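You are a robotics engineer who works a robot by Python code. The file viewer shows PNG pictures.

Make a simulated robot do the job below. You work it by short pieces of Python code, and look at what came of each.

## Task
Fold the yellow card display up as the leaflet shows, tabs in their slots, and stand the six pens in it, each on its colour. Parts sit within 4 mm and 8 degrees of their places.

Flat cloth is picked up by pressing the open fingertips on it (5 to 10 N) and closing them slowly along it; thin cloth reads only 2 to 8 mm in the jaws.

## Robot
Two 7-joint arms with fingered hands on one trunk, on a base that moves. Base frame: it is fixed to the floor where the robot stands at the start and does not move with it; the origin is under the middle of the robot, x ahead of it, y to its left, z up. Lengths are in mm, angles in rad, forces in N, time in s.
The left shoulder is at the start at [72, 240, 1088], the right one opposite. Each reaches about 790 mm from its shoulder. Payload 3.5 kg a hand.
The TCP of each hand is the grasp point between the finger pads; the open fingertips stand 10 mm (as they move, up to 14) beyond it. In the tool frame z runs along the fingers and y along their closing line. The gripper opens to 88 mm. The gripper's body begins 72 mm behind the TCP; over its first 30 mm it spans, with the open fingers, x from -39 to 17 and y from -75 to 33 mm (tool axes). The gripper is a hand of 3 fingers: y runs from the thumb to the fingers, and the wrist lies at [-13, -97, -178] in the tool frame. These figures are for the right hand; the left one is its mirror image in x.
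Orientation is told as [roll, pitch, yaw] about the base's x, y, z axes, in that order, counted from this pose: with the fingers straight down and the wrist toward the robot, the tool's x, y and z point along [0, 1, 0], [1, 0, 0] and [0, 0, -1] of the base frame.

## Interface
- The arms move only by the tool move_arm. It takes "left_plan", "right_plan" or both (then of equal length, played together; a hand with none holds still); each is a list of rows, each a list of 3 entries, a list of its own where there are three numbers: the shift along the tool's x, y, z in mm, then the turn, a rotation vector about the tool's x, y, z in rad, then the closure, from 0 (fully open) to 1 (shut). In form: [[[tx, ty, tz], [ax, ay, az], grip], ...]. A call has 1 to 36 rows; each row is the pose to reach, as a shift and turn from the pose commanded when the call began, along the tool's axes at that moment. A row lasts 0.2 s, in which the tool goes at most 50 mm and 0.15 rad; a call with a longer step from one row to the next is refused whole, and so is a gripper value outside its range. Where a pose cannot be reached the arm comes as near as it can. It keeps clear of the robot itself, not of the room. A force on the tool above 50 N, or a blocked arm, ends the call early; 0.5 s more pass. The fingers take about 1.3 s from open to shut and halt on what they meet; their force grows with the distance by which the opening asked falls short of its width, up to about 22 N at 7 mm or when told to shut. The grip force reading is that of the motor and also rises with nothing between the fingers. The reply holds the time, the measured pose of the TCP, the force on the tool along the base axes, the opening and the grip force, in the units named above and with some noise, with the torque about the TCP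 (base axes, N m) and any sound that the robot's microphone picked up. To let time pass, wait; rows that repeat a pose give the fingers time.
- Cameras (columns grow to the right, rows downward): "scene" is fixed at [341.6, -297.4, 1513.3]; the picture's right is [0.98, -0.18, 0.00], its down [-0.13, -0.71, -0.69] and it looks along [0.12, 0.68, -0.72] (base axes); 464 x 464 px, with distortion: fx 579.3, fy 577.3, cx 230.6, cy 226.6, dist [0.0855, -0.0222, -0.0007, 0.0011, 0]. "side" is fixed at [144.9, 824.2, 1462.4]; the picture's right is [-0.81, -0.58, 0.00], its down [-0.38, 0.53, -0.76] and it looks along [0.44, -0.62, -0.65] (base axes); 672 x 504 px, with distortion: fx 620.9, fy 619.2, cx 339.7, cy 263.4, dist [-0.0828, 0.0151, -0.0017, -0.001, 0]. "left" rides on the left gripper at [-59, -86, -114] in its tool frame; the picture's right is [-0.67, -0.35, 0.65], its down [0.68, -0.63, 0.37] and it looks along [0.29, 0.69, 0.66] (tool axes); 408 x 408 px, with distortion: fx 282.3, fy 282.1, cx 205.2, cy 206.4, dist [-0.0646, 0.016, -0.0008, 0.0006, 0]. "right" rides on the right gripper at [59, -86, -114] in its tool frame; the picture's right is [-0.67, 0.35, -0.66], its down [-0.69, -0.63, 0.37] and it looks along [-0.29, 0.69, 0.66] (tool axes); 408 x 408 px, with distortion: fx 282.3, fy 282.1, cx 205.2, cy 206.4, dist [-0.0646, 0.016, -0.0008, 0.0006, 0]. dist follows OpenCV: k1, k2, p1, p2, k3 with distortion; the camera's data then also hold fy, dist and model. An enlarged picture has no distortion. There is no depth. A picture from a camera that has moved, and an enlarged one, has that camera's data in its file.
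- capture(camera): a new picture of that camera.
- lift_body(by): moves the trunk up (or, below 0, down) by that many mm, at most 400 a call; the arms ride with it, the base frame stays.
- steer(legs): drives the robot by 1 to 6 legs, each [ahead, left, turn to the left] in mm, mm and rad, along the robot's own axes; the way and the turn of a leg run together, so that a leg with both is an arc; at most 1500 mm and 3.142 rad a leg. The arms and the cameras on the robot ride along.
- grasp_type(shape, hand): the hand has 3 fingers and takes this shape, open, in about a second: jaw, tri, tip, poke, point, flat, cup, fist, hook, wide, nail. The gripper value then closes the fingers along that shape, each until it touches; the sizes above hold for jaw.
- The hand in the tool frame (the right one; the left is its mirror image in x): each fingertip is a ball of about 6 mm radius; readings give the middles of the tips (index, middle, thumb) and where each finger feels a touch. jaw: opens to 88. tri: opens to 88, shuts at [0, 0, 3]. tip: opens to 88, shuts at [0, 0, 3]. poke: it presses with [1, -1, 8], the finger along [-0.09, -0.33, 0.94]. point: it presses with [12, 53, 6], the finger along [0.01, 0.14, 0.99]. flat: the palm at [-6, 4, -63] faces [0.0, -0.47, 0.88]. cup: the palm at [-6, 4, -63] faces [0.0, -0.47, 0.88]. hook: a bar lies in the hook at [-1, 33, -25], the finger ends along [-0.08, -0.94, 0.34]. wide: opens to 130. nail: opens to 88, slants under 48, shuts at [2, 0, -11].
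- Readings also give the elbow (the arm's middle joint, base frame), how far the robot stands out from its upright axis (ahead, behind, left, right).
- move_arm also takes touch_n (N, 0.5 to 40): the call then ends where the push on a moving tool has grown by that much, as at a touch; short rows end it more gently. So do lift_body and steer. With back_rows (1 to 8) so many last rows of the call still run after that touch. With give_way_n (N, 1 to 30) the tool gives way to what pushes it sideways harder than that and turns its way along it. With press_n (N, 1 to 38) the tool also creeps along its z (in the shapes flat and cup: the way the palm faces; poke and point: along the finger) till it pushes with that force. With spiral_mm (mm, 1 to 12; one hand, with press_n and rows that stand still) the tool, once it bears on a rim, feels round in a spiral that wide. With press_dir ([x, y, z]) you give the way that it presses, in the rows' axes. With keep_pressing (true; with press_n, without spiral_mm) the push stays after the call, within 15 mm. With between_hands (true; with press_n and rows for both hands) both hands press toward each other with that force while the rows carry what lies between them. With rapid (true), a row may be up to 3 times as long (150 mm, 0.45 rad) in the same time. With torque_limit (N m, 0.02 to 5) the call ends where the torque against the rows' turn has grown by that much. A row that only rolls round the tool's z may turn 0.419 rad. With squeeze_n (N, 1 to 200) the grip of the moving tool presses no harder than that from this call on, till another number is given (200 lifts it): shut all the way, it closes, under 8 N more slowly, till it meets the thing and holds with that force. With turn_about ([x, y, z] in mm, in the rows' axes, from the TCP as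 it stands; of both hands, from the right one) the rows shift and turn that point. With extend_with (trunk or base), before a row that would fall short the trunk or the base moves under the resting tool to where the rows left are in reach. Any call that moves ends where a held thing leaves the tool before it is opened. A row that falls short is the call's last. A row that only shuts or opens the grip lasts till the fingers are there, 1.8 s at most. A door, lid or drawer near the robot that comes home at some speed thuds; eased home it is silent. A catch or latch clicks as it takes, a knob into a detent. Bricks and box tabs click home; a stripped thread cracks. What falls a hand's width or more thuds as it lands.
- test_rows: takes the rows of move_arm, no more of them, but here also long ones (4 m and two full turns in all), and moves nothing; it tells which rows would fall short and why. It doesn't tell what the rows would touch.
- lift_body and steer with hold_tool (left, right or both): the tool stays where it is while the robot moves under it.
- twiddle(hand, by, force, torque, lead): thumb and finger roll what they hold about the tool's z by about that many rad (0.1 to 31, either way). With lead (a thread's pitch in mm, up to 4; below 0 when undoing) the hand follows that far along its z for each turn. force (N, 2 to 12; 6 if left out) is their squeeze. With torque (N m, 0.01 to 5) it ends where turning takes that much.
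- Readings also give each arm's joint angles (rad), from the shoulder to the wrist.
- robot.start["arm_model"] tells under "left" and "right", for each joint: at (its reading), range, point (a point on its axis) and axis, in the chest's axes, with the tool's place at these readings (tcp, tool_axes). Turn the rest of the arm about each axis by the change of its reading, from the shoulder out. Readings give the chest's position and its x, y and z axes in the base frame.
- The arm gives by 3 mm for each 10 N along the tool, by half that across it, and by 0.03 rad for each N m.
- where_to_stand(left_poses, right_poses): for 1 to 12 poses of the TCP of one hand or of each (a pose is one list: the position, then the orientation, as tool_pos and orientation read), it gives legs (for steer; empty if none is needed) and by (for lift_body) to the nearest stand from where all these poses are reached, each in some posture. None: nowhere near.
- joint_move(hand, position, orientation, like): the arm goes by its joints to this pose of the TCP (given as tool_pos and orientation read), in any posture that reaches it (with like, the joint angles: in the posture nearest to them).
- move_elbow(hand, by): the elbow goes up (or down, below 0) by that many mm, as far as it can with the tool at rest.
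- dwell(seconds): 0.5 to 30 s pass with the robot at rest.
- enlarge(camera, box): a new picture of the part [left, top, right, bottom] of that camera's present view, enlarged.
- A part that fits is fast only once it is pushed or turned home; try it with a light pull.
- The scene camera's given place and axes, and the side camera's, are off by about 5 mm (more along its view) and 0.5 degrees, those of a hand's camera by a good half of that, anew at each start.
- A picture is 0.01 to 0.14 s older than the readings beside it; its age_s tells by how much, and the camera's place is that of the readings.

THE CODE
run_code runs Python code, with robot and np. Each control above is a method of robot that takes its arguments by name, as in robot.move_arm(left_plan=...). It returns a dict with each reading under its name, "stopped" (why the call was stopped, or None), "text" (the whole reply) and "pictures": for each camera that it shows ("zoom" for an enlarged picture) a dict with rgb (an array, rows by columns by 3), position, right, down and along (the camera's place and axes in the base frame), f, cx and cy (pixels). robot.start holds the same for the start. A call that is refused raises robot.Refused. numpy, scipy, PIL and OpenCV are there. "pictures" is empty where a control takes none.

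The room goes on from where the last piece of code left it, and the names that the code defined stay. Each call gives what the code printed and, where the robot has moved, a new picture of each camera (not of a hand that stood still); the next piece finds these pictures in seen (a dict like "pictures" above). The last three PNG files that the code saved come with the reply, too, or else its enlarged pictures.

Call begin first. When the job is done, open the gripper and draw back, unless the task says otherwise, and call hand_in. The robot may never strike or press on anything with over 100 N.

Request:
begin()

```text
The code runs in /workdir/runs/start0.
time: 0.0
left_tool_pos: [422.6, 369.2, 1031.8]
left_orientation: [0.0, 0.002, 0.001]
left_contact_force: [0.2, 0.2, 0.0]
left_wrist_torque: [0.02, -0.07, 0.0]
left_grip_width: 87.7
left_grasp_force: 0.0
left_shape: jaw
left_fingertips: [[-5.4, 49.4, 1.3], [8.1, 49.2, 3.5], [0.4, -50.2, 2.4]]
left_joint angles: [0.052, 1.611, 0.599, 2.225, 1.965, -1.677, 1.21]
left_elbow: [106.7, 542.0, 1109.2]
right_tool_pos: [404.7, -14.7, 1070.2]
right_orientation: [0.0, 0.003, -0.001]
right_contact_force: [-0.5, 0.0, -0.1]
right_wrist_torque: [-0.02, 0.02, 0.02]
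right_grip_width: 87.6
right_grasp_force: 0.1
right_shape: jaw
right_fingertips: [[4.0, 48.5, 1.5], [-9.0, 49.6, 2.6], [-0.1, -49.5, 1.6]]
right_joint angles: [2.25, 0.876, -1.335, 2.182, -2.255, 1.913, -1.951]
right_elbow: [334.3, -313.0, 1275.5]
trunk travel left (down, up): [-175.0, 280.0]
robot x, y, heading: [1.6, 1.6, -0.004]
stands out: [486.0, 230.0, 608.0, 369.0]
chest position: [35.1, 1.2, 1094.5]
chest axes: [[0.9782, -0.0003, -0.2077], [0.0, 1.0, -0.0013], [0.2077, 0.0013, 0.9782]]
at 0 s; pictures: scene, right, left, side
```

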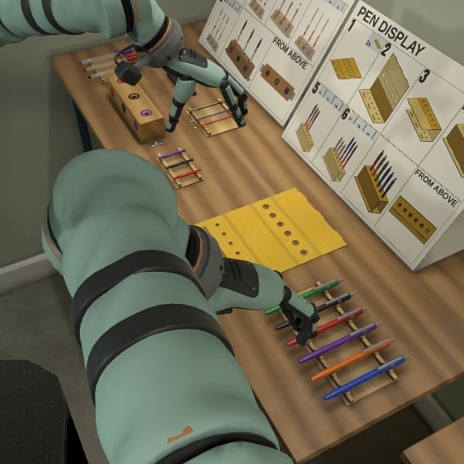

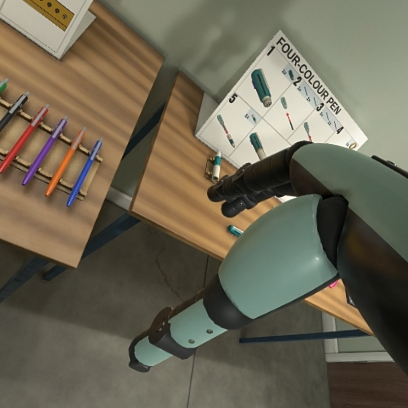

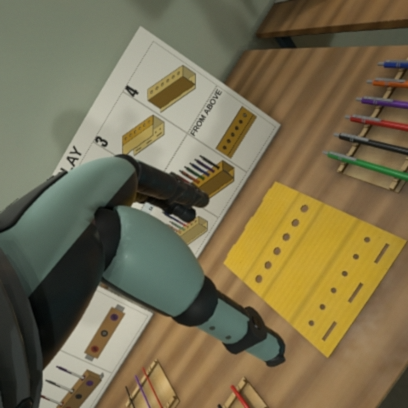

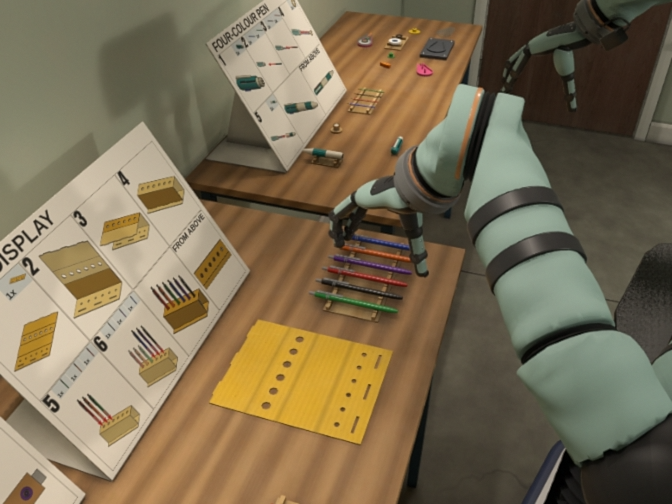

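```python
from PIL import Image
import os
print(os.getcwd())
print(robot.start.keys())
def sv(r,name,cam='zoom'):
    p=r['pictures'][cam]; Image.fromarray(p['rgb']).save(name); return p
r=robot.enlarge(camera='scene',box=[280,0,464,184]); p=sv(r,'a.png'); print(p['rgb'].shape,{k:v for k,v in p.items() if k!='rgb'})
r=robot.enlarge(camera='scene',box=[280,90,464,274]); p=sv(r,'b.png')
r=robot.enlarge(camera='side',box=[0,120,260,480]); p=sv(r,'c.png')
print(robot.start['arm_model'])
```

```text
/workdir/runs/start0
dict_keys(['stopped', 'text', 'time', 'left_tool_pos', 'left_orientation', 'left_contact_force', 'left_wrist_torque', 'left_grip_width', 'left_grasp_force', 'left_shape', 'left_fingertips', 'left_joint angles', 'left_elbow', 'right_tool_pos', 'right_orientation', 'right_contact_force', 'right_wrist_torque', 'right_grip_width', 'right_grasp_force', 'right_shape', 'right_fingertips', 'right_joint angles', 'right_elbow', 'trunk travel left (down, up)', 'robot x, y, heading', 'stands out', 'chest position', 'chest axes', 'pictures', 'arm_model'])
(464, 464, 3) {'position': array([ 341.6, -297.4, 1513.3]), 'right': array([ 0.9844, -0.1759,  0.    ]), 'down': array([-0.1264, -0.7078, -0.695 ]), 'along': array([ 0.1222,  0.6841, -0.719 ]), 'f': 1475.1, 'cx': -122.9, 'cy': 571.0, 'age_s': 0.11}
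{'left': {'at': [0.05306, 1.61111, 0.599, 2.22495, 1.96489, -1.67656, 1.20986], 'range': [[-1.15192, 2.96706], [-0.40143, 2.56563], [-2.56563, 2.56563], [0.03491, 2.51327], [-2.86234, 2.86234], [-2.86234, 2.86234], [-3.00197, 3.00197]], 'point': [[36.6, 171.6, 0.9], [37.6, 238.9, 1.0], [38.8, 329.2, 4.8], [64.5, 538.7, 31.2], [135.7, 502.8, 84.6], [256.6, 379.1, 173.2], [298.2, 379.2, 137.2]], 'axis': [[0.0011, -0.955, -0.2968], [0.9984, -0.0155, 0.0535], [-0.0132, -0.999, -0.042], [0.6077, 0.0253, -0.7938], [-0.6221, 0.6365, -0.4559], [-0.9079, -0.3065, -0.286], [-0.7563, -0.002, 0.6542]], 'slides': [False, False, False, False, False, False, False], 'tcp': [388.8, 366.8, 19.7], 'tool_axes': [[-0.0012, 1.0, 0.0016], [0.9776, 0.0009, 0.2103], [0.2103, 0.0019, -0.9776]]}, 'right': {'at': [2.24903, 0.8765, -1.335, 2.18149, -2.25427, 1.91358, -1.9511], 'range': [[-1.15192, 2.96706], [-0.40143, 2.56563], [-2.56563, 2.56563], [0.03491, 2.51327], [-2.86234, 2.86234], [-2.86234, 2.86234], [-3.00197, 3.00197]], 'point': [[36.7, -174.5, 0.5], [52.1, -232.3, 31.4], [110.9, -265.4, 91.5], [255.8, -315.6, 239.0], [261.3, -219.9, 242.9], [231.0, -30.9, 209.0], [272.5, -30.8, 173.0]], 'axis': [[-0.0006, -0.9557, 0.2943], [0.6296, -0.229, -0.7424], [0.6511, -0.3659, 0.665], [-0.7112, 0.0119, 0.7029], [-0.1561, 0.9722, -0.1744], [-0.1494, 0.3228, -0.9346], [0.7554, 0.0018, -0.6553]], 'slides': [False, False, False, False, False, False, False], 'tcp': [362.9, -17.9, 55.4], 'tool_axes': [[-0.001, 1.0, 0.0016], [0.9779, 0.0006, 0.2089], [0.2089, 0.0018, -0.9779]]}}
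at 0 s; pictures: a.png, b.png, c.png
```

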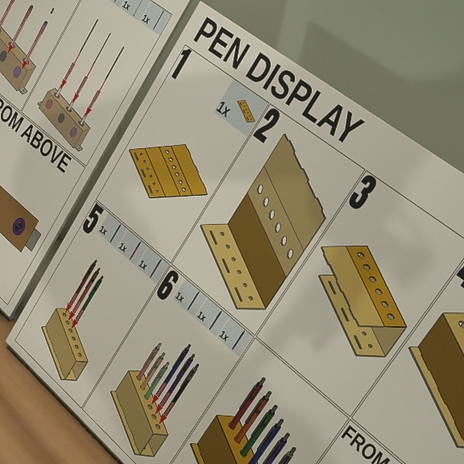

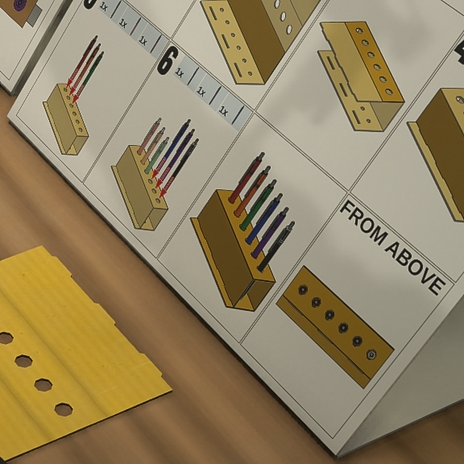

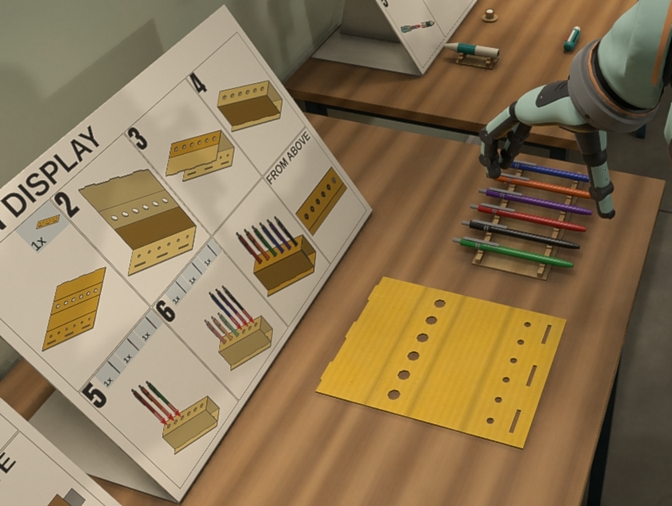

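```python
def z(cam,box,name,scale=2):
    r=robot.enlarge(camera=cam,box=box); p=r['pictures']['zoom']
    im=Image.fromarray(p['rgb']); 
    if scale!=1: im=im.resize((int(im.width*scale),int(im.height*scale)),Image.LANCZOS)
    im.save(name); return p
z('scene',[325,45,415,135],'a.png')
z('scene',[384,85,464,165],'b.png')
z('scene',[345,145,445,245],'c.png')
```

```text
at 0 s; pictures: a.png, b.png, c.png
```

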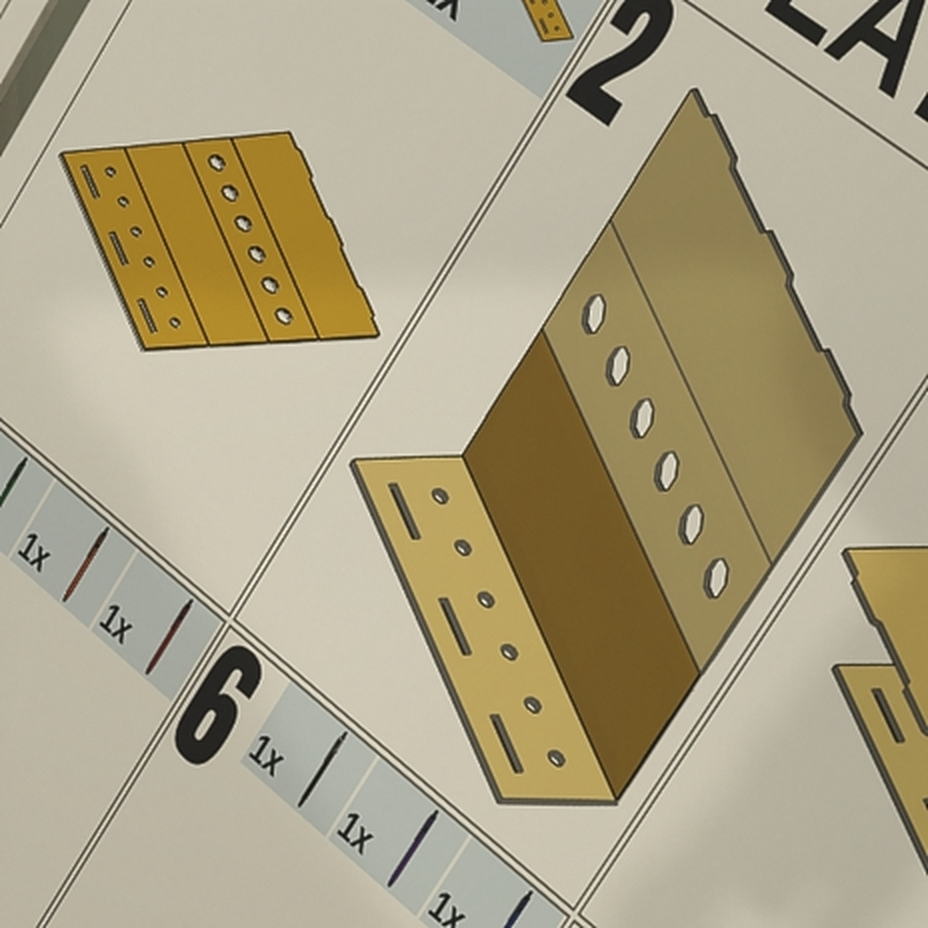

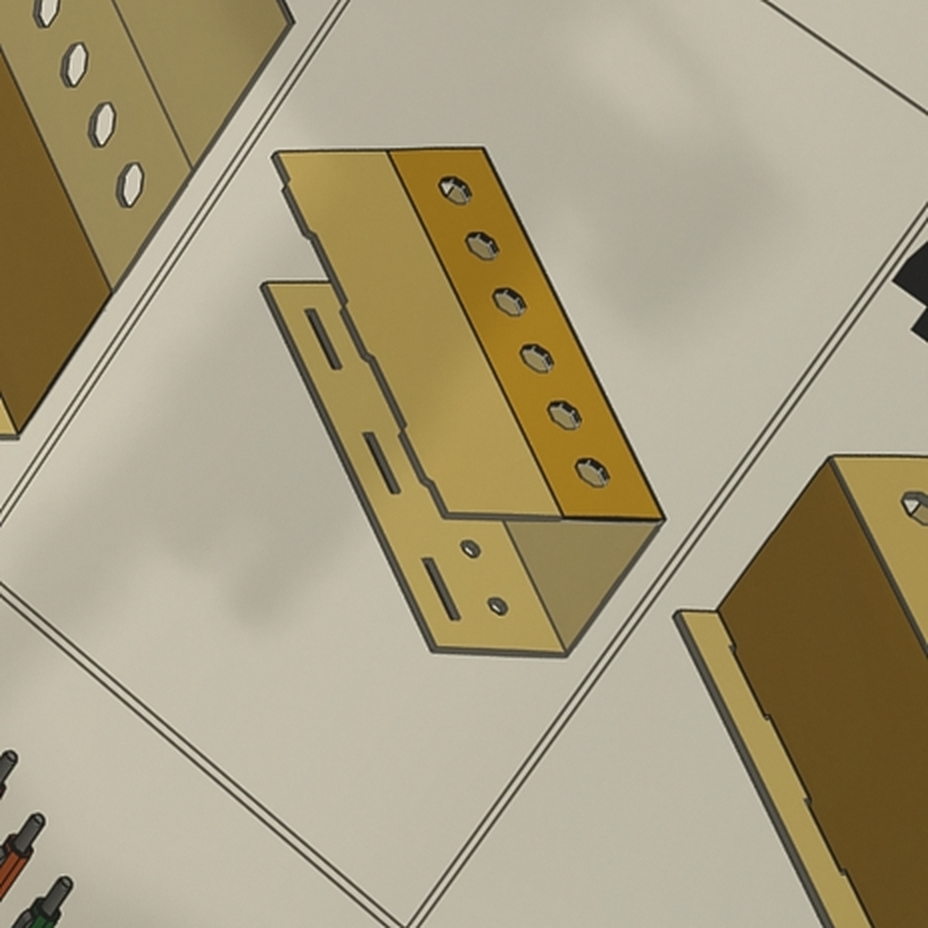

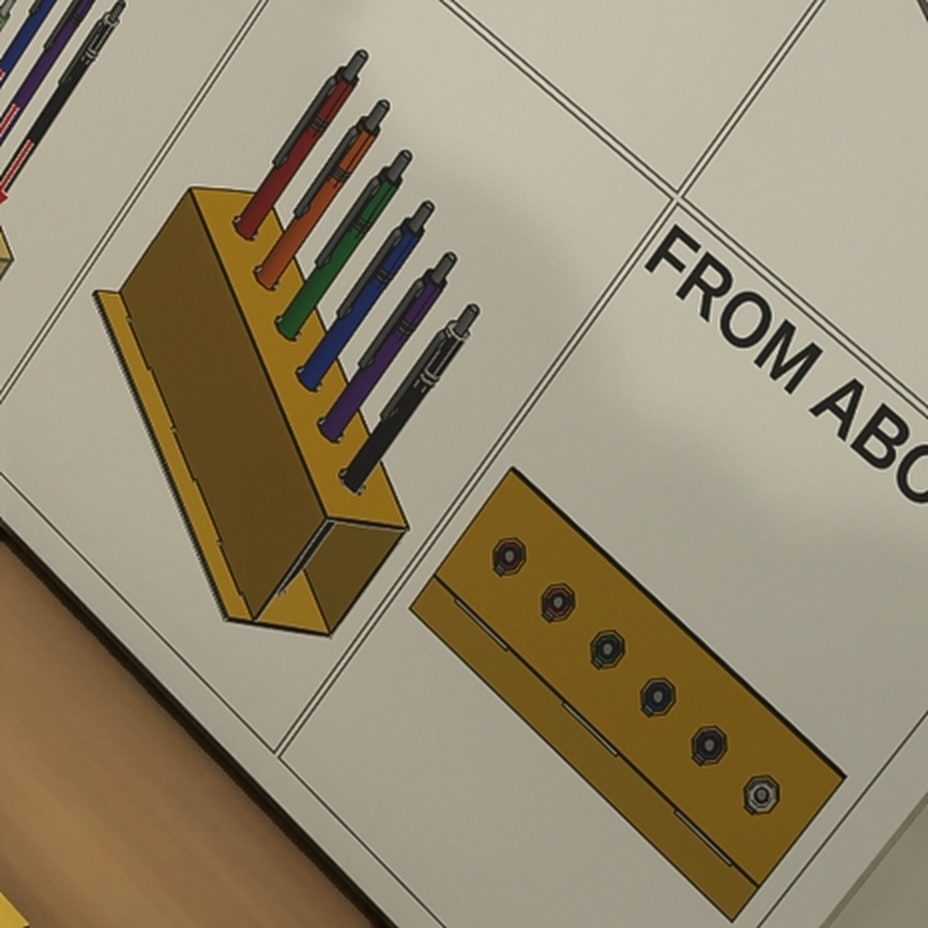

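```python
z('side',[30,160,200,320],'a.png',1.5)
z('side',[110,230,250,390],'b.png',1.5)
z('side',[200,300,410,457],'c.png',1.5)
```

```text
at 0 s; pictures: a.png, b.png, c.png
```

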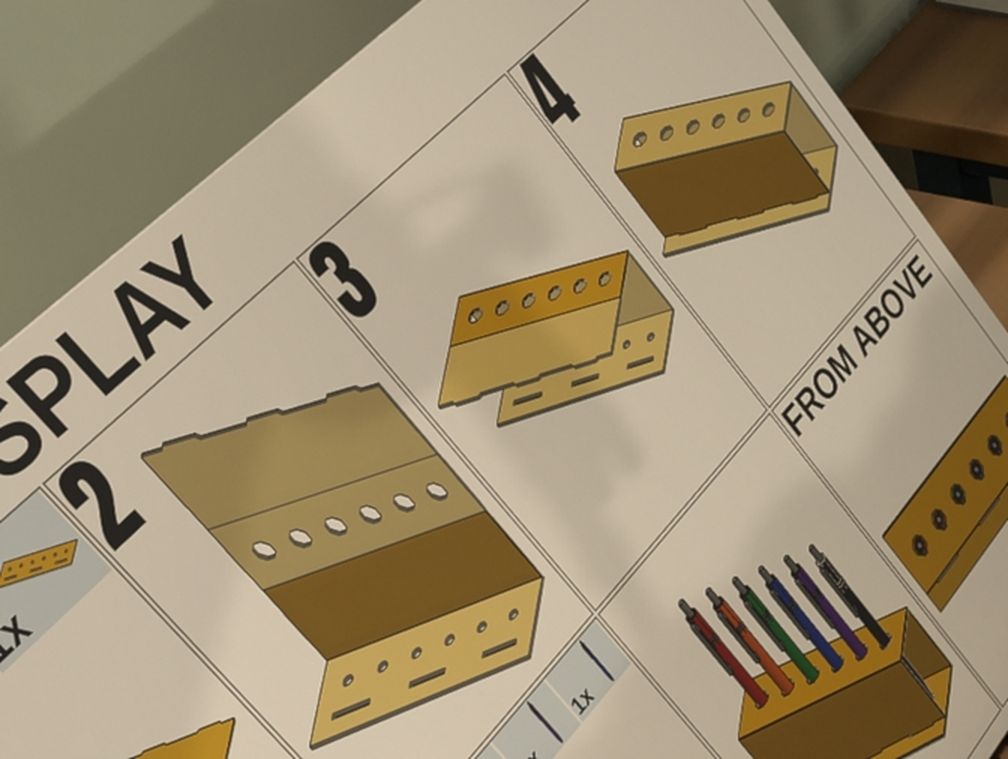

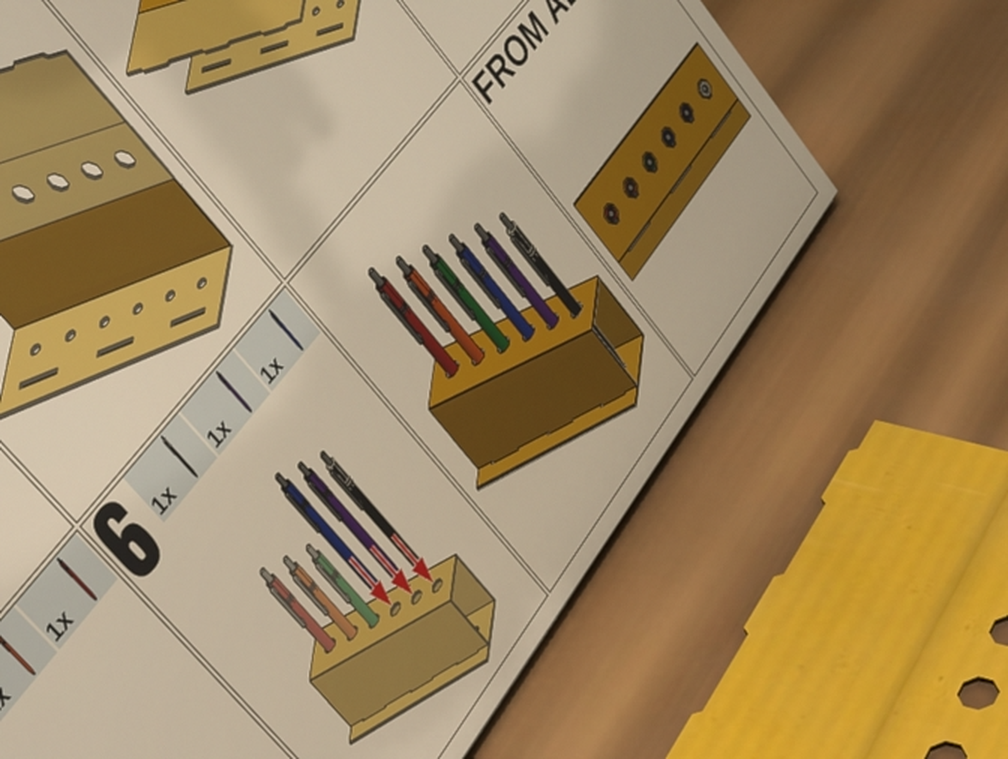

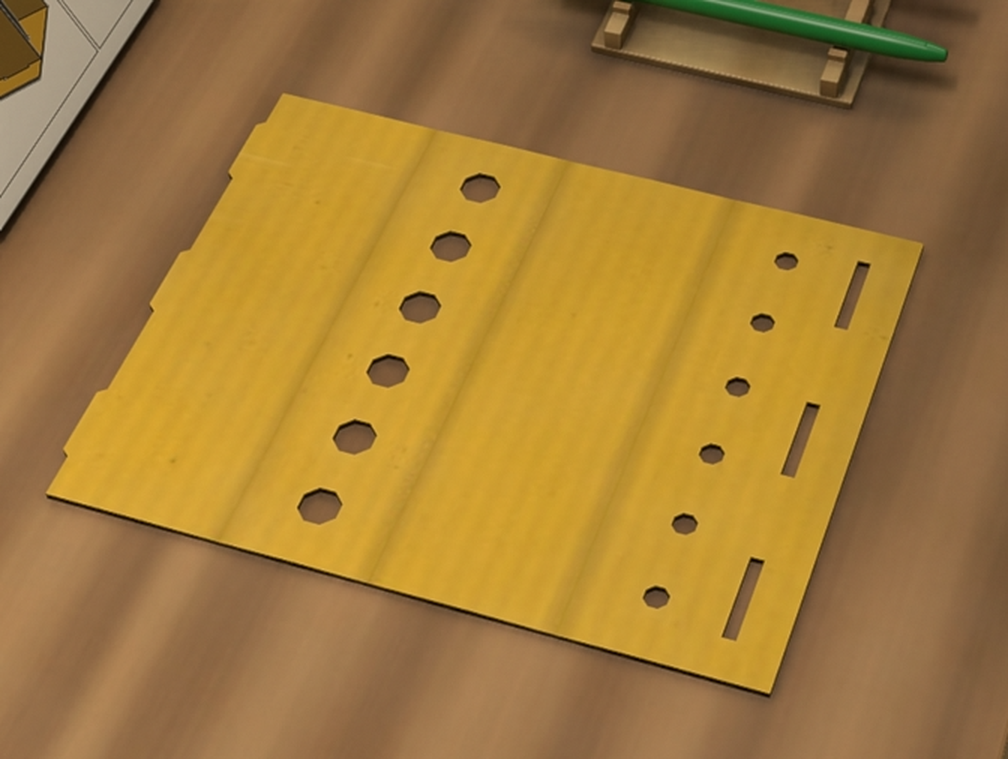

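```python
import cv2
from scipy.spatial.transform import Rotation as Rot
print(robot.start['pictures']['side'].keys())
def ray(p,uv,scale=1):
    u,v=(uv[0]+0.5)/scale-0.5,(uv[1]+0.5)/scale-0.5
    f=p['f'];fy=p.get('fy',f)
    if p.get('dist') is not None:
        K=np.array([[f,0,p['cx']],[0,fy,p['cy']],[0,0,1]])
        x,y=cv2.undistortPoints(np.array([[[u,v]]],float),K,np.array(p['dist'],float))[0,0]
    else: x,y=(u-p['cx'])/f,(v-p['cy'])/fy
    d=np.array(p['right'])*x+np.array(p['down'])*y+np.array(p['along'])
    return np.array(p['position'],float),d/np.linalg.norm(d)
def onz(p,uv,zz,scale=1):
    o,d=ray(p,uv,scale); return o+d*(zz-o[2])/d[2]
def tri(rays):
    A=np.zeros((3,3));b=np.zeros(3)
    for o,d in rays:
        M=np.eye(3)-np.outer(d,d);A+=M;b+=M@o
    X=np.linalg.solve(A,b)
    return X,[float(np.linalg.norm((np.eye(3)-np.outer(d,d))@(X-o))) for o,d in rays]
def proj(p,X,scale=1):
    v=np.array(X,float)-np.array(p['position']); c=np.array([v@p['right'],v@p['down'],v@p['along']])
    f=p['f'];fy=p.get('fy',f)
    if p.get('dist') is not None:
        K=np.array([[f,0,p['cx']],[0,fy,p['cy']],[0,0,1]])
        uv=cv2.projectPoints(c[None],np.zeros(3),np.zeros(3),K,np.array(p['dist'],float))[0][0,0]
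    else: uv=np.array([f*c[0]/c[2]+p['cx'],fy*c[1]/c[2]+p['cy']])
    return (uv+0.5)*scale-0.5
np.set_printoptions(precision=1,suppress=True,linewidth=150)
pS=z('side',[200,300,410,457],'a.png',1.5)
pC=z('scene',[185,150,355,320],'b.png',2)
pL=z('left',[210,170,408,368],'c.png',2)
```

```text
dict_keys(['position', 'right', 'down', 'along', 'f', 'cx', 'cy', 'fy', 'dist', 'model', 'age_s', 'rgb'])
at 0 s; pictures: a.png, b.png, c.png
```

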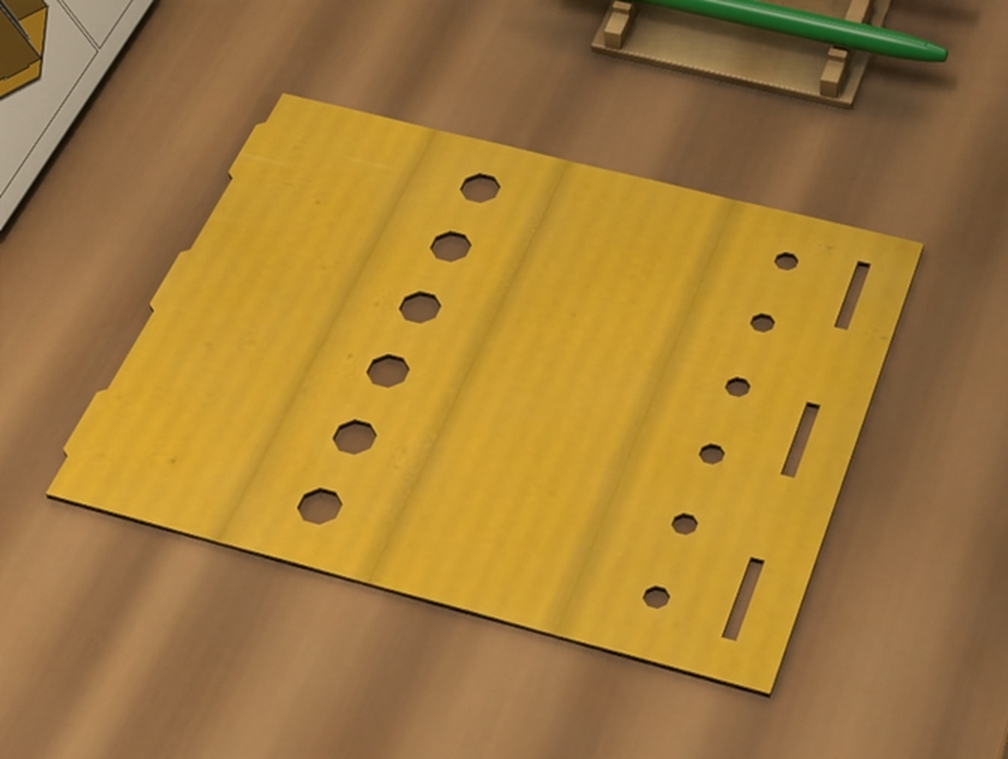

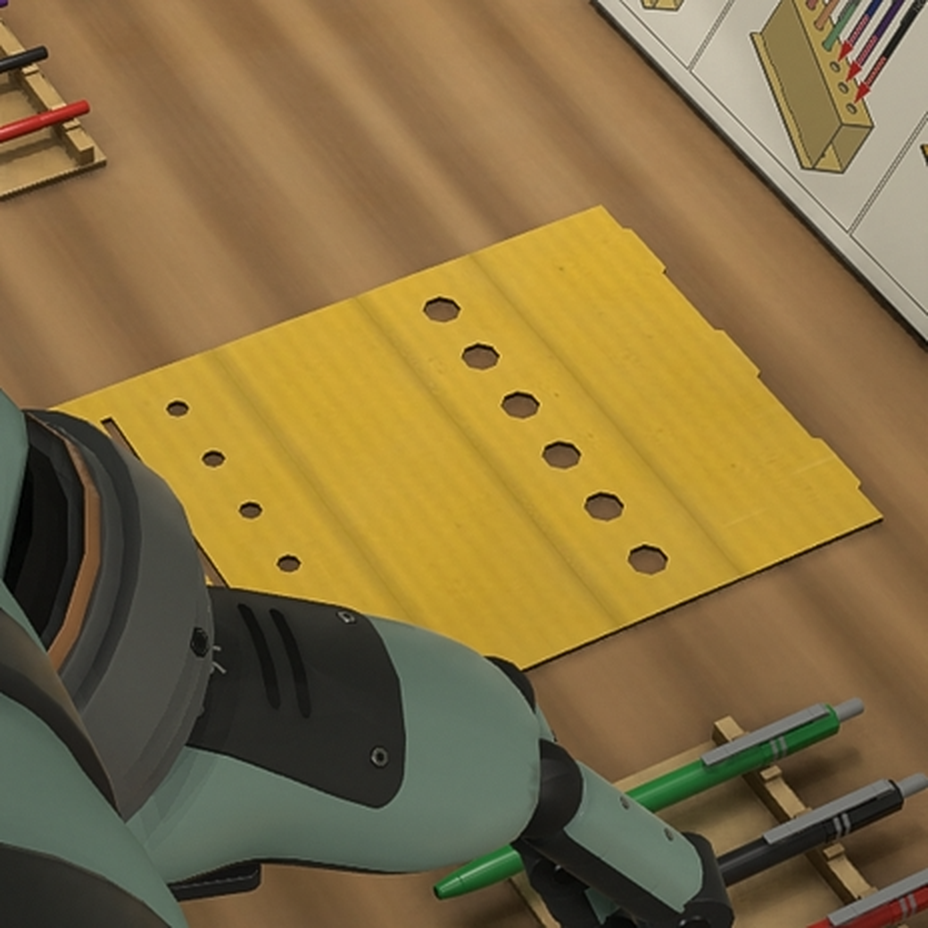

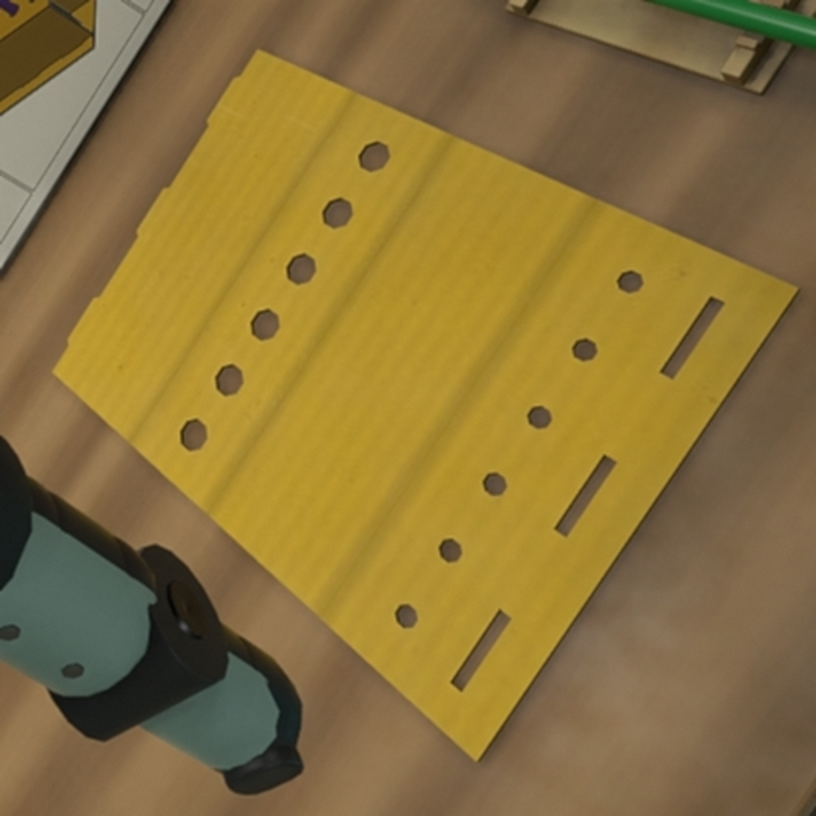

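```python
S={'FR':(283,94),'FL':(47,495),'NR':(923,243),'NL':(770,692),'H1':(320,506),'H6':(480,187),'h1':(656,597),'h6':(786,261)}
C={'FL':(601,205),'FR':(883,518),'H1':(441,309),'H6':(647,559),'h1':(177,408)}
L={'FR':(258,49),'FL':(52,372),'NR':(799,288),'NL':(479,762),'H1':(193,435),'H6':(374,156),'h1':(406,616),'h6':(630,282)}
for k in S:
    rs=[ray(pS,S[k],1.5),ray(pL,L[k],2)]
    if k in C: rs.append(ray(pC,C[k],2))
    X,e=tri(rs); print(k,X,np.array(e), tri([rs[0],rs[2]])[0] if k in C else '', tri([rs[1],rs[2]])[0] if k in C else '')
```

```text
FR [657.4 337.7 761. ] [5.5 2.  3.9] [657.1 336.7 760.3] [661.7 339.6 759.3]
FL [606.4 499.9 759.3] [5.5 1.6 4.1] [606.  499.6 758.5] [610.4 502.6 757.7]
NR [447.2 271.5 762.9] [4.8 4.8]  
NL [396.2 432.  758.2] [4.2 4.2]  
H1 [538.6 457.1 760.2] [5.8 1.7 4.2] [538.1 456.8 759.6] [542.1 458.8 759.5]
H6 [577.7 333.  761.9] [5.9 2.  4.2] [577.2 332.3 761.3] [581.5 334.6 760.8]
h1 [441.6 425.9 760.3] [6.7 2.  4.7] [440.7 425.9 760. ] [444.7 426.2 761.6]
h6 [477.8 302.6 763.3] [4.5 4.5]
at 0 s; pictures: none, as the robot has not moved
```

```python
def projN(p,X):
    v=np.asarray(X,float)-np.array(p['position']); c=np.stack([v@p['right'],v@p['down'],v@p['along']],-1)
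    x=c[...,0]/c[...,2];y=c[...,1]/c[...,2]
    if p.get('dist') is not None:
        k1,k2,p1,p2,k3=p['dist'];r2=x*x+y*y;g=1+k1*r2+k2*r2**2+k3*r2**3
        x,y=x*g+2*p1*x*y+p2*(r2+2*x*x),y*g+p1*(r2+2*y*y)+2*p2*x*y
    return np.stack([p['f']*x+p['cx'],p.get('fy',p['f'])*y+p['cy']],-1)
from PIL import ImageDraw
def rect(p,O,ex,ey,xr,yr,s=4,grid=10,lab=20):
    # image: columns along ex, rows along -ey
    xs=np.arange(xr[0],xr[1],1/s);ys=np.arange(yr[1],yr[0],-1/s)
    X=np.array(O,float)+xs[None,:,None]*np.array(ex,float)+ys[:,None,None]*np.array(ey,float)
    uv=projN(p,X).astype(np.float32)
    im=Image.fromarray(cv2.remap(p['rgb'],uv[...,0],uv[...,1],cv2.INTER_CUBIC))
    d=ImageDraw.Draw(im)
    if grid:
        for x in np.arange(np.ceil(xr[0]/grid)*grid,xr[1],grid):
            for y in np.arange(np.ceil(yr[0]/grid)*grid,yr[1],grid):
                a,b=(x-xr[0])*s,(yr[1]-y)*s; d.ellipse([a-1,b-1,a+1,b+1],fill=(0,0,255))
            if x%lab==0: d.text(((x-xr[0])*s,2),str(int(x)),fill=(255,255,255))
        for y in np.arange(np.ceil(yr[0]/grid)*grid,yr[1],grid):
            if y%lab==0: d.text((2,(yr[1]-y)*s),str(int(y)),fill=(255,255,255))
    return im
for zz in (758,760):
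  for nm,p,D,s in (('side',pS,S,1.5),('left',pL,L,2),('scene',pC,C,2)):
    print(zz,nm,{k:onz(p,D[k],zz,s)[:2] for k in D})
a=np.radians(17.5);eu=np.array([np.cos(a),np.sin(a),0]);ev=np.array([-np.sin(a),np.cos(a),0])
O=(onz(pL,L['NR'],760,2)+onz(pL,L['NL'],760,2))/2
rect(pL,O,eu,ev,(-20,240),(-100,100)).save('a.png')
O2=(onz(pS,S['NR'],760,1.5)+onz(pS,S['NL'],760,1.5))/2
rect(pS,O2,eu,ev,(-20,240),(-100,100)).save('b.png')
rect(robot.start['pictures']['side'],(0,0,760),(0,-1,0),(1,0,0),(-700,200),(250,900),s=1.3,grid=50,lab=100).save('c.png')
```

```text
758 side {'FR': array([653.1, 336. ]), 'FL': array([600.7, 499.6]), 'NR': array([444.1, 267.8]), 'NL': array([391.9, 431.5]), 'H1': array([533.3, 456.2]), 'H6': array([573.4, 330.7]), 'h1': array([435.5, 424.7]), 'h6': array([475.3, 299.3])}
758 left {'FR': array([661.9, 339.4]), 'FL': array([609. , 501.7]), 'NR': array([453.6, 271.7]), 'NL': array([400.5, 433.2]), 'H1': array([541.6, 458.7]), 'H6': array([582.1, 334.4]), 'h1': array([444.3, 426.9]), 'h6': array([484.6, 303. ])}
758 scene {'FL': array([611.2, 503.3]), 'FR': array([662.9, 341.4]), 'H1': array([543.6, 461.3]), 'H6': array([583.3, 337.7]), 'h1': array([446.6, 430.4])}
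760 side {'FR': array([651.7, 337.4]), 'FL': array([599.4, 500.5]), 'NR': array([443.3, 269.3]), 'NL': array([391.2, 432.7]), 'H1': array([532.2, 457.2]), 'H6': array([572.2, 332.1]), 'h1': array([434.6, 425.9]), 'h6': array([474.4, 300.8])}
760 left {'FR': array([660.2, 339.3]), 'FL': array([607.6, 500.7]), 'NR': array([453. , 271.9]), 'NL': array([400.1, 432.5]), 'H1': array([540.6, 458. ]), 'H6': array([580.9, 334.3]), 'h1': array([443.8, 426.3]), 'h6': array([483.9, 303. ])}
760 scene {'FL': array([610.5, 501.2]), 'FR': array([662.1, 339.7]), 'H1': array([543. , 459.3]), 'H6': array([582.7, 336. ]), 'h1': array([446.3, 428.4])}
at 0 s; pictures: a.png, b.png, c.png
```

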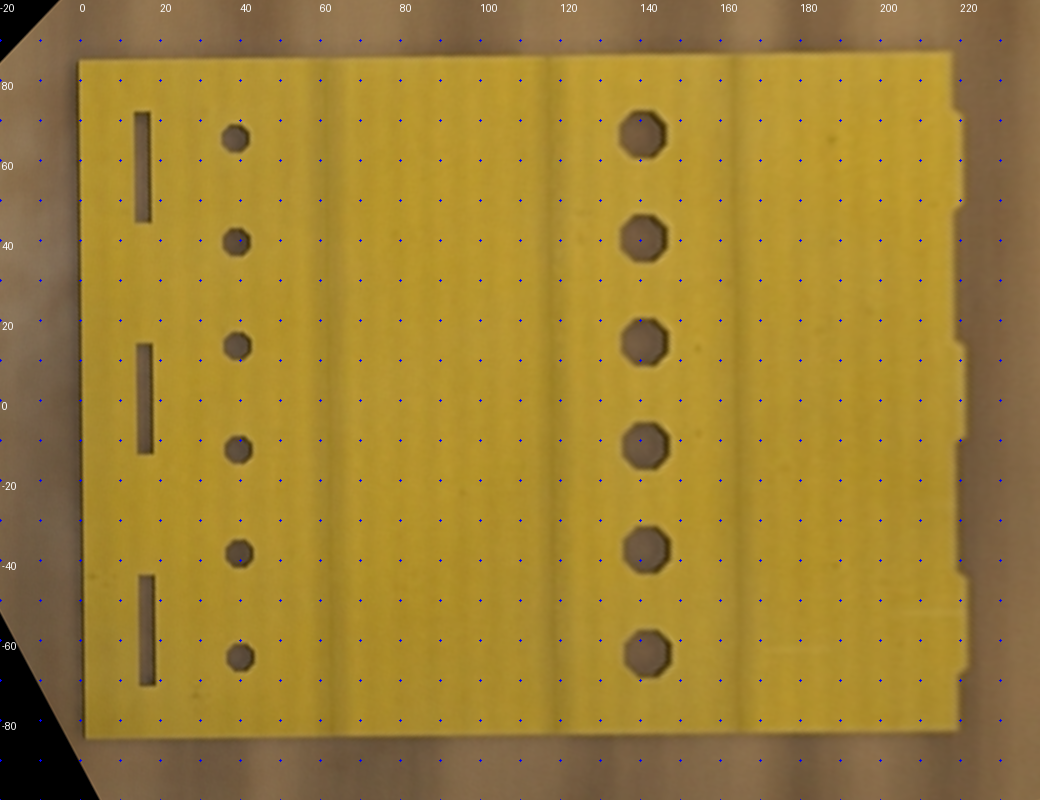

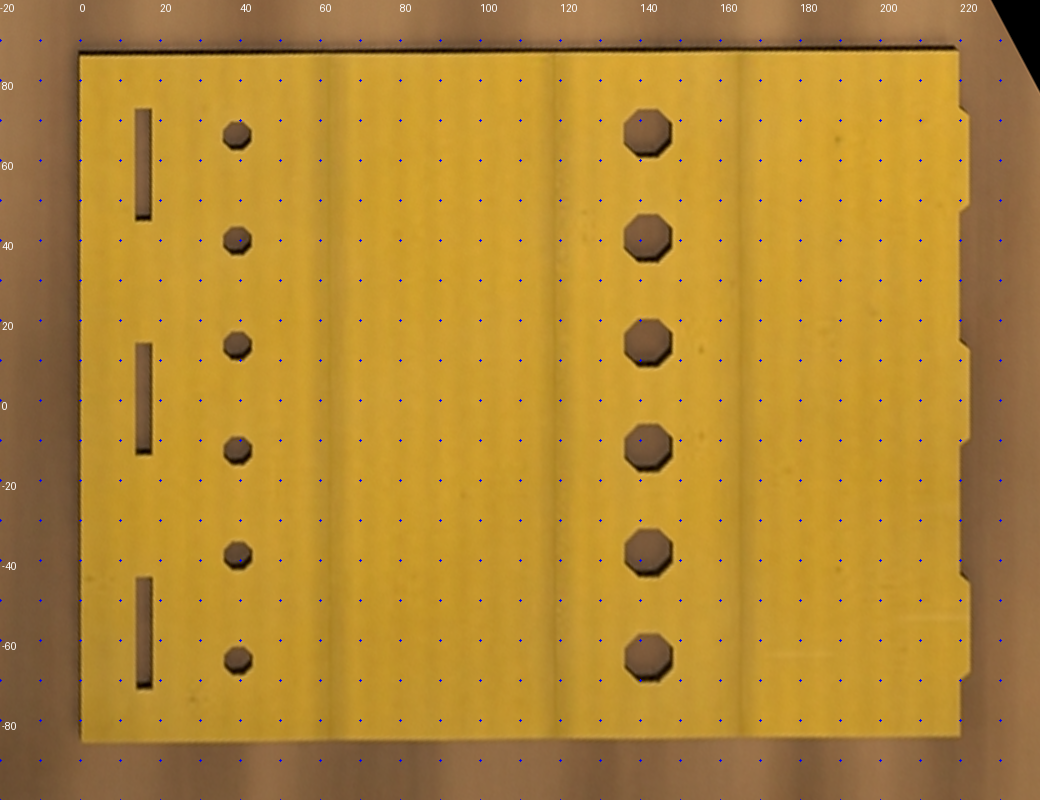

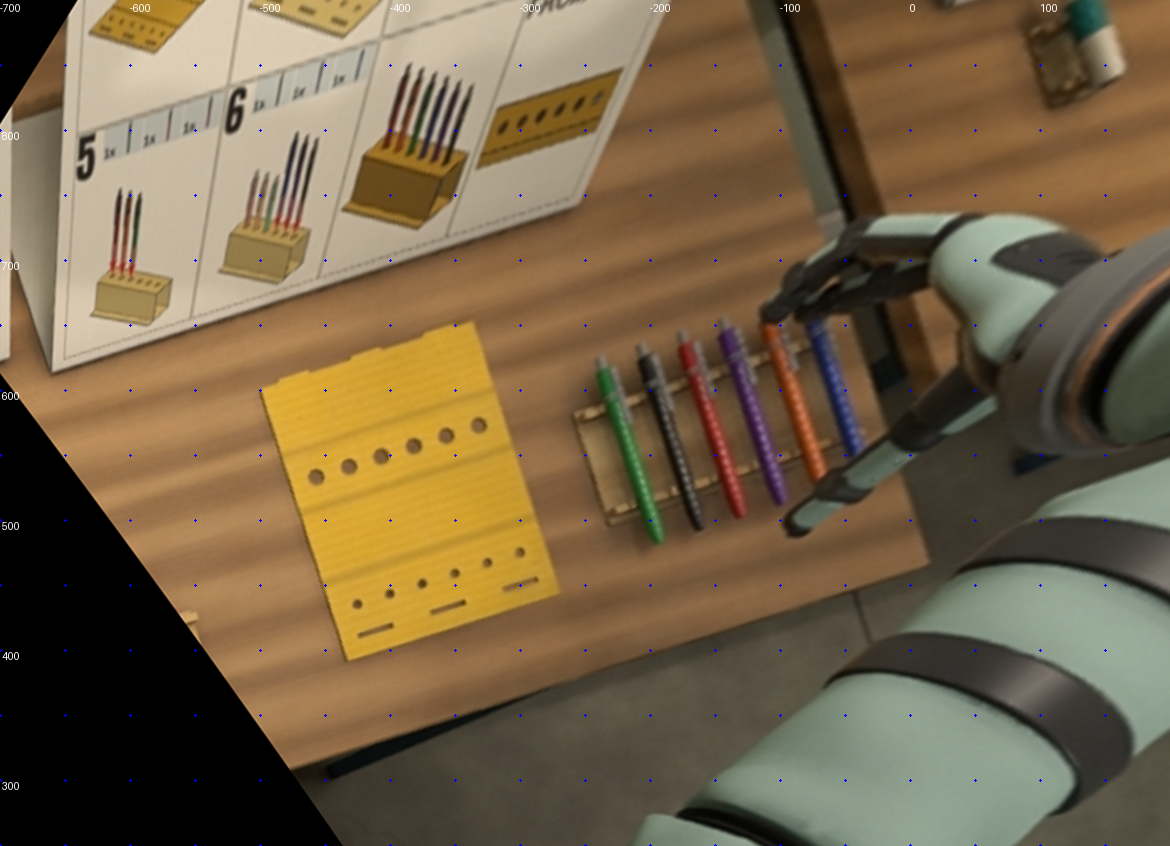

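```python
import time
R0=np.array([[0,1,0],[1,0,0],[0,0,-1]],float).T
def o2R(o): return Rot.from_euler('xyz',o).as_matrix()@R0
def R2o(R): return Rot.from_matrix(R@R0.T).as_euler('xyz')
last=robot.start
def upd(r):
    global last
    last=r; return r
def pose(h,r=None):
    r=r or last
    return np.array(r[h+'_tool_pos'],float),o2R(r[h+'_orientation'])
def show(r,hs=('left','right')):
    print('t',r['time'],'stopped:',r['stopped'])
    for h in hs:
        print(' ',h,r[h+'_tool_pos'],r[h+'_orientation'],'F',r[h+'_contact_force'],'w',r[h+'_grip_width'],'gf',r[h+'_grasp_force'])
    for l in r['text'].split('\n'):
        if 'sound' in l.lower() or 'touch' in l.lower() or 'heard' in l.lower(): print('  >>',l)
z('side',[480,200,672,504],'a.png',1.2)
z('scene',[0,200,264,464],'b.png',1.5)
z('scene',[30,0,300,270],'c.png',2)
r=robot.dwell(seconds=0.5);print(r['text'])
```

```text
time: 0.5
left_tool_pos: [422.8, 369.4, 1031.9]
left_orientation: [-0.001, 0.004, 0.001]
left_contact_force: [-0.2, 0.2, -0.8]
left_mean force: [-0.46, 0.09, 0.33]
left_wrist_torque: [-0.01, 0.02, 0.0]
left_grip_width: 87.7
left_grasp_force: 0.0
left_shape: jaw
left_fingertips: [[-5.4, 49.4, 1.3], [8.1, 49.2, 3.5], [0.4, -50.2, 2.4]]
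left_joint angles: [0.054, 1.613, 0.599, 2.224, 1.967, -1.676, 1.208]
left_elbow: [106.7, 542.0, 1109.2]
right_tool_pos: [404.8, -14.4, 1069.7]
right_orientation: [-0.002, 0.004, -0.001]
right_contact_force: [0.6, 0.0, 0.5]
right_mean force: [0.35, -0.01, -0.47]
right_wrist_torque: [0.02, -0.03, 0.0]
right_grip_width: 87.6
right_grasp_force: 0.0
right_shape: jaw
right_fingertips: [[4.0, 48.5, 1.5], [-9.0, 49.6, 2.6], [-0.1, -49.5, 1.6]]
right_joint angles: [2.248, 0.874, -1.335, 2.18, -2.253, 1.913, -1.951]
right_elbow: [336.0, -312.7, 1277.2]
trunk travel left (down, up): [-175.0, 280.0]
robot x, y, heading: [1.6, 1.6, -0.004]
stands out: [487.0, 230.0, 608.0, 368.0]
chest position: [35.2, 1.2, 1094.5]
chest axes: [[0.9782, -0.0003, -0.2078], [0.0, 1.0, -0.0014], [0.2078, 0.0013, 0.9782]]
at 1 s; pictures: scene, side, a.png, b.png, c.png
```

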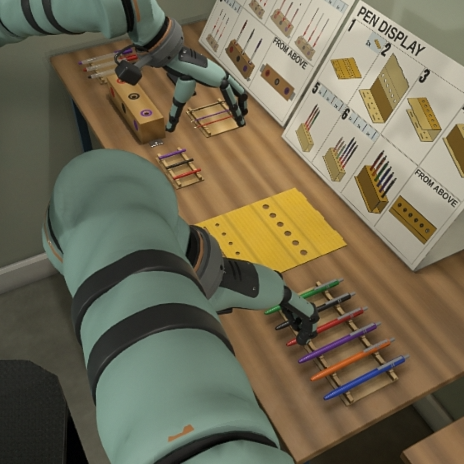

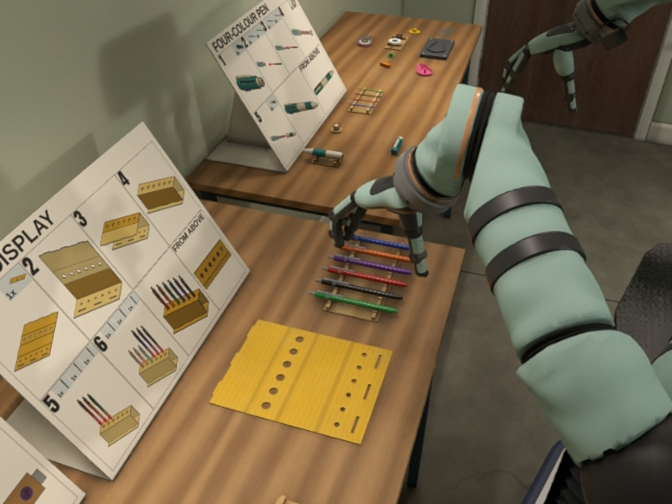

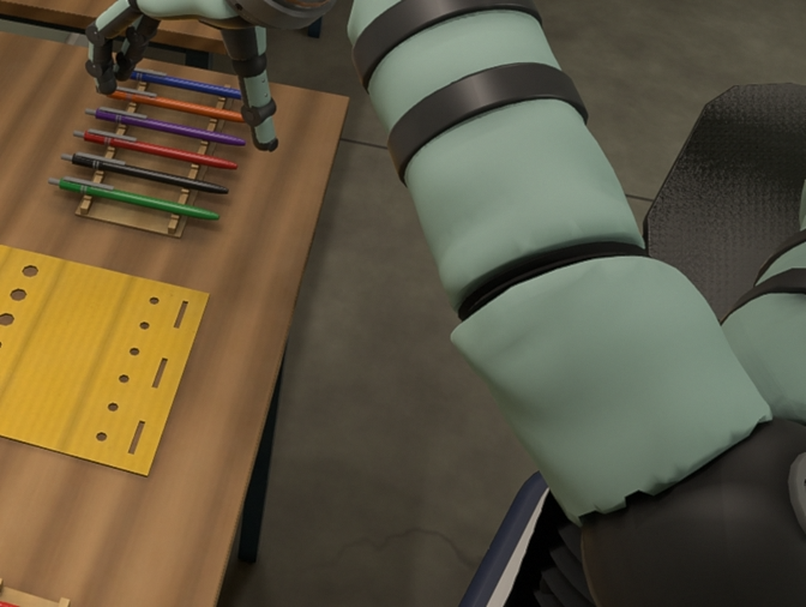

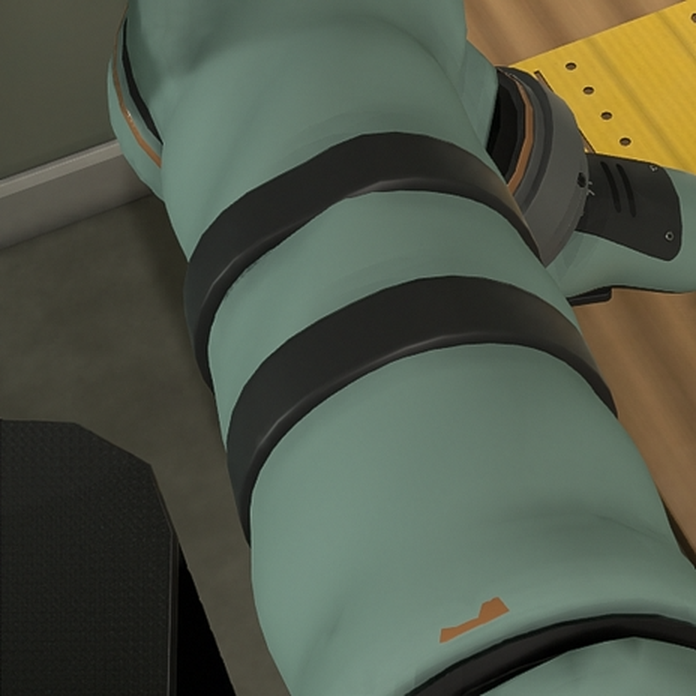

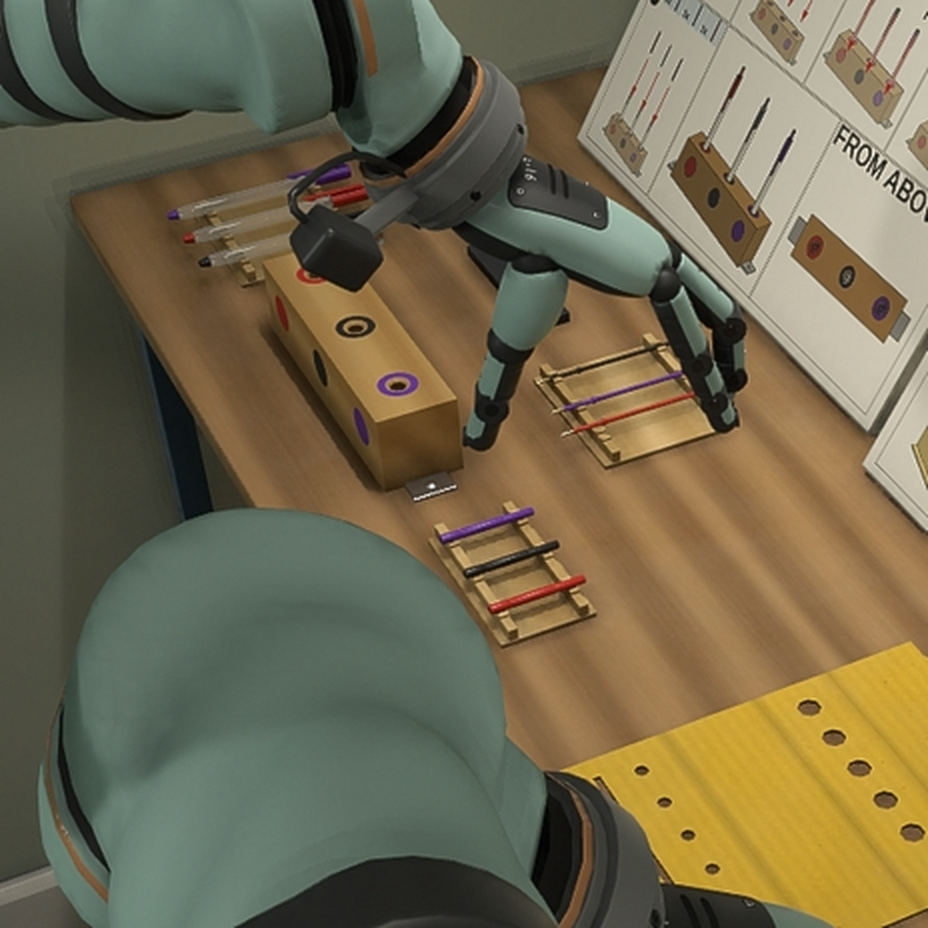

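```python
r=upd(robot.steer(legs=[[0,0,0.316],[162,183,0]]));print(r['text'])
```

```text
time: 3.9
left_tool_pos: [390.1, 705.2, 1030.1]
left_orientation: [-0.001, 0.002, 0.314]
left_contact_force: [0.3, -0.2, -0.2]
left_wrist_torque: [0.02, -0.03, 0.0]
left_grip_width: 87.7
left_grasp_force: 0.0
left_shape: jaw
left_fingertips: [[-5.4, 49.4, 1.3], [8.1, 49.2, 3.5], [0.4, -50.2, 2.4]]
left_joint angles: [0.054, 1.613, 0.6, 2.224, 1.967, -1.677, 1.21]
left_elbow: [32.7, 766.5, 1113.7]
right_tool_pos: [491.2, 332.5, 1071.6]
right_orientation: [-0.001, 0.003, 0.316]
right_contact_force: [-0.2, 0.0, -0.1]
right_wrist_torque: [-0.02, -0.01, 0.02]
right_grip_width: 87.6
right_grasp_force: 0.0
right_shape: jaw
right_fingertips: [[4.0, 48.5, 1.5], [-9.0, 49.6, 2.6], [-0.1, -49.5, 1.6]]
right_joint angles: [2.25, 0.876, -1.335, 2.182, -2.253, 1.915, -1.953]
right_elbow: [516.1, 26.1, 1276.5]
trunk travel left (down, up): [-175.0, 280.0]
robot x, y, heading: [102.5, 225.2, 0.315]
stands out: [486.0, 264.0, 608.0, 369.0]
chest position: [134.7, 234.6, 1096.1]
chest axes: [[0.9308, 0.3009, -0.2077], [-0.3079, 0.9514, -0.0014], [0.1972, 0.0652, 0.9782]]
at 4 s; pictures: scene, right, left, side
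```

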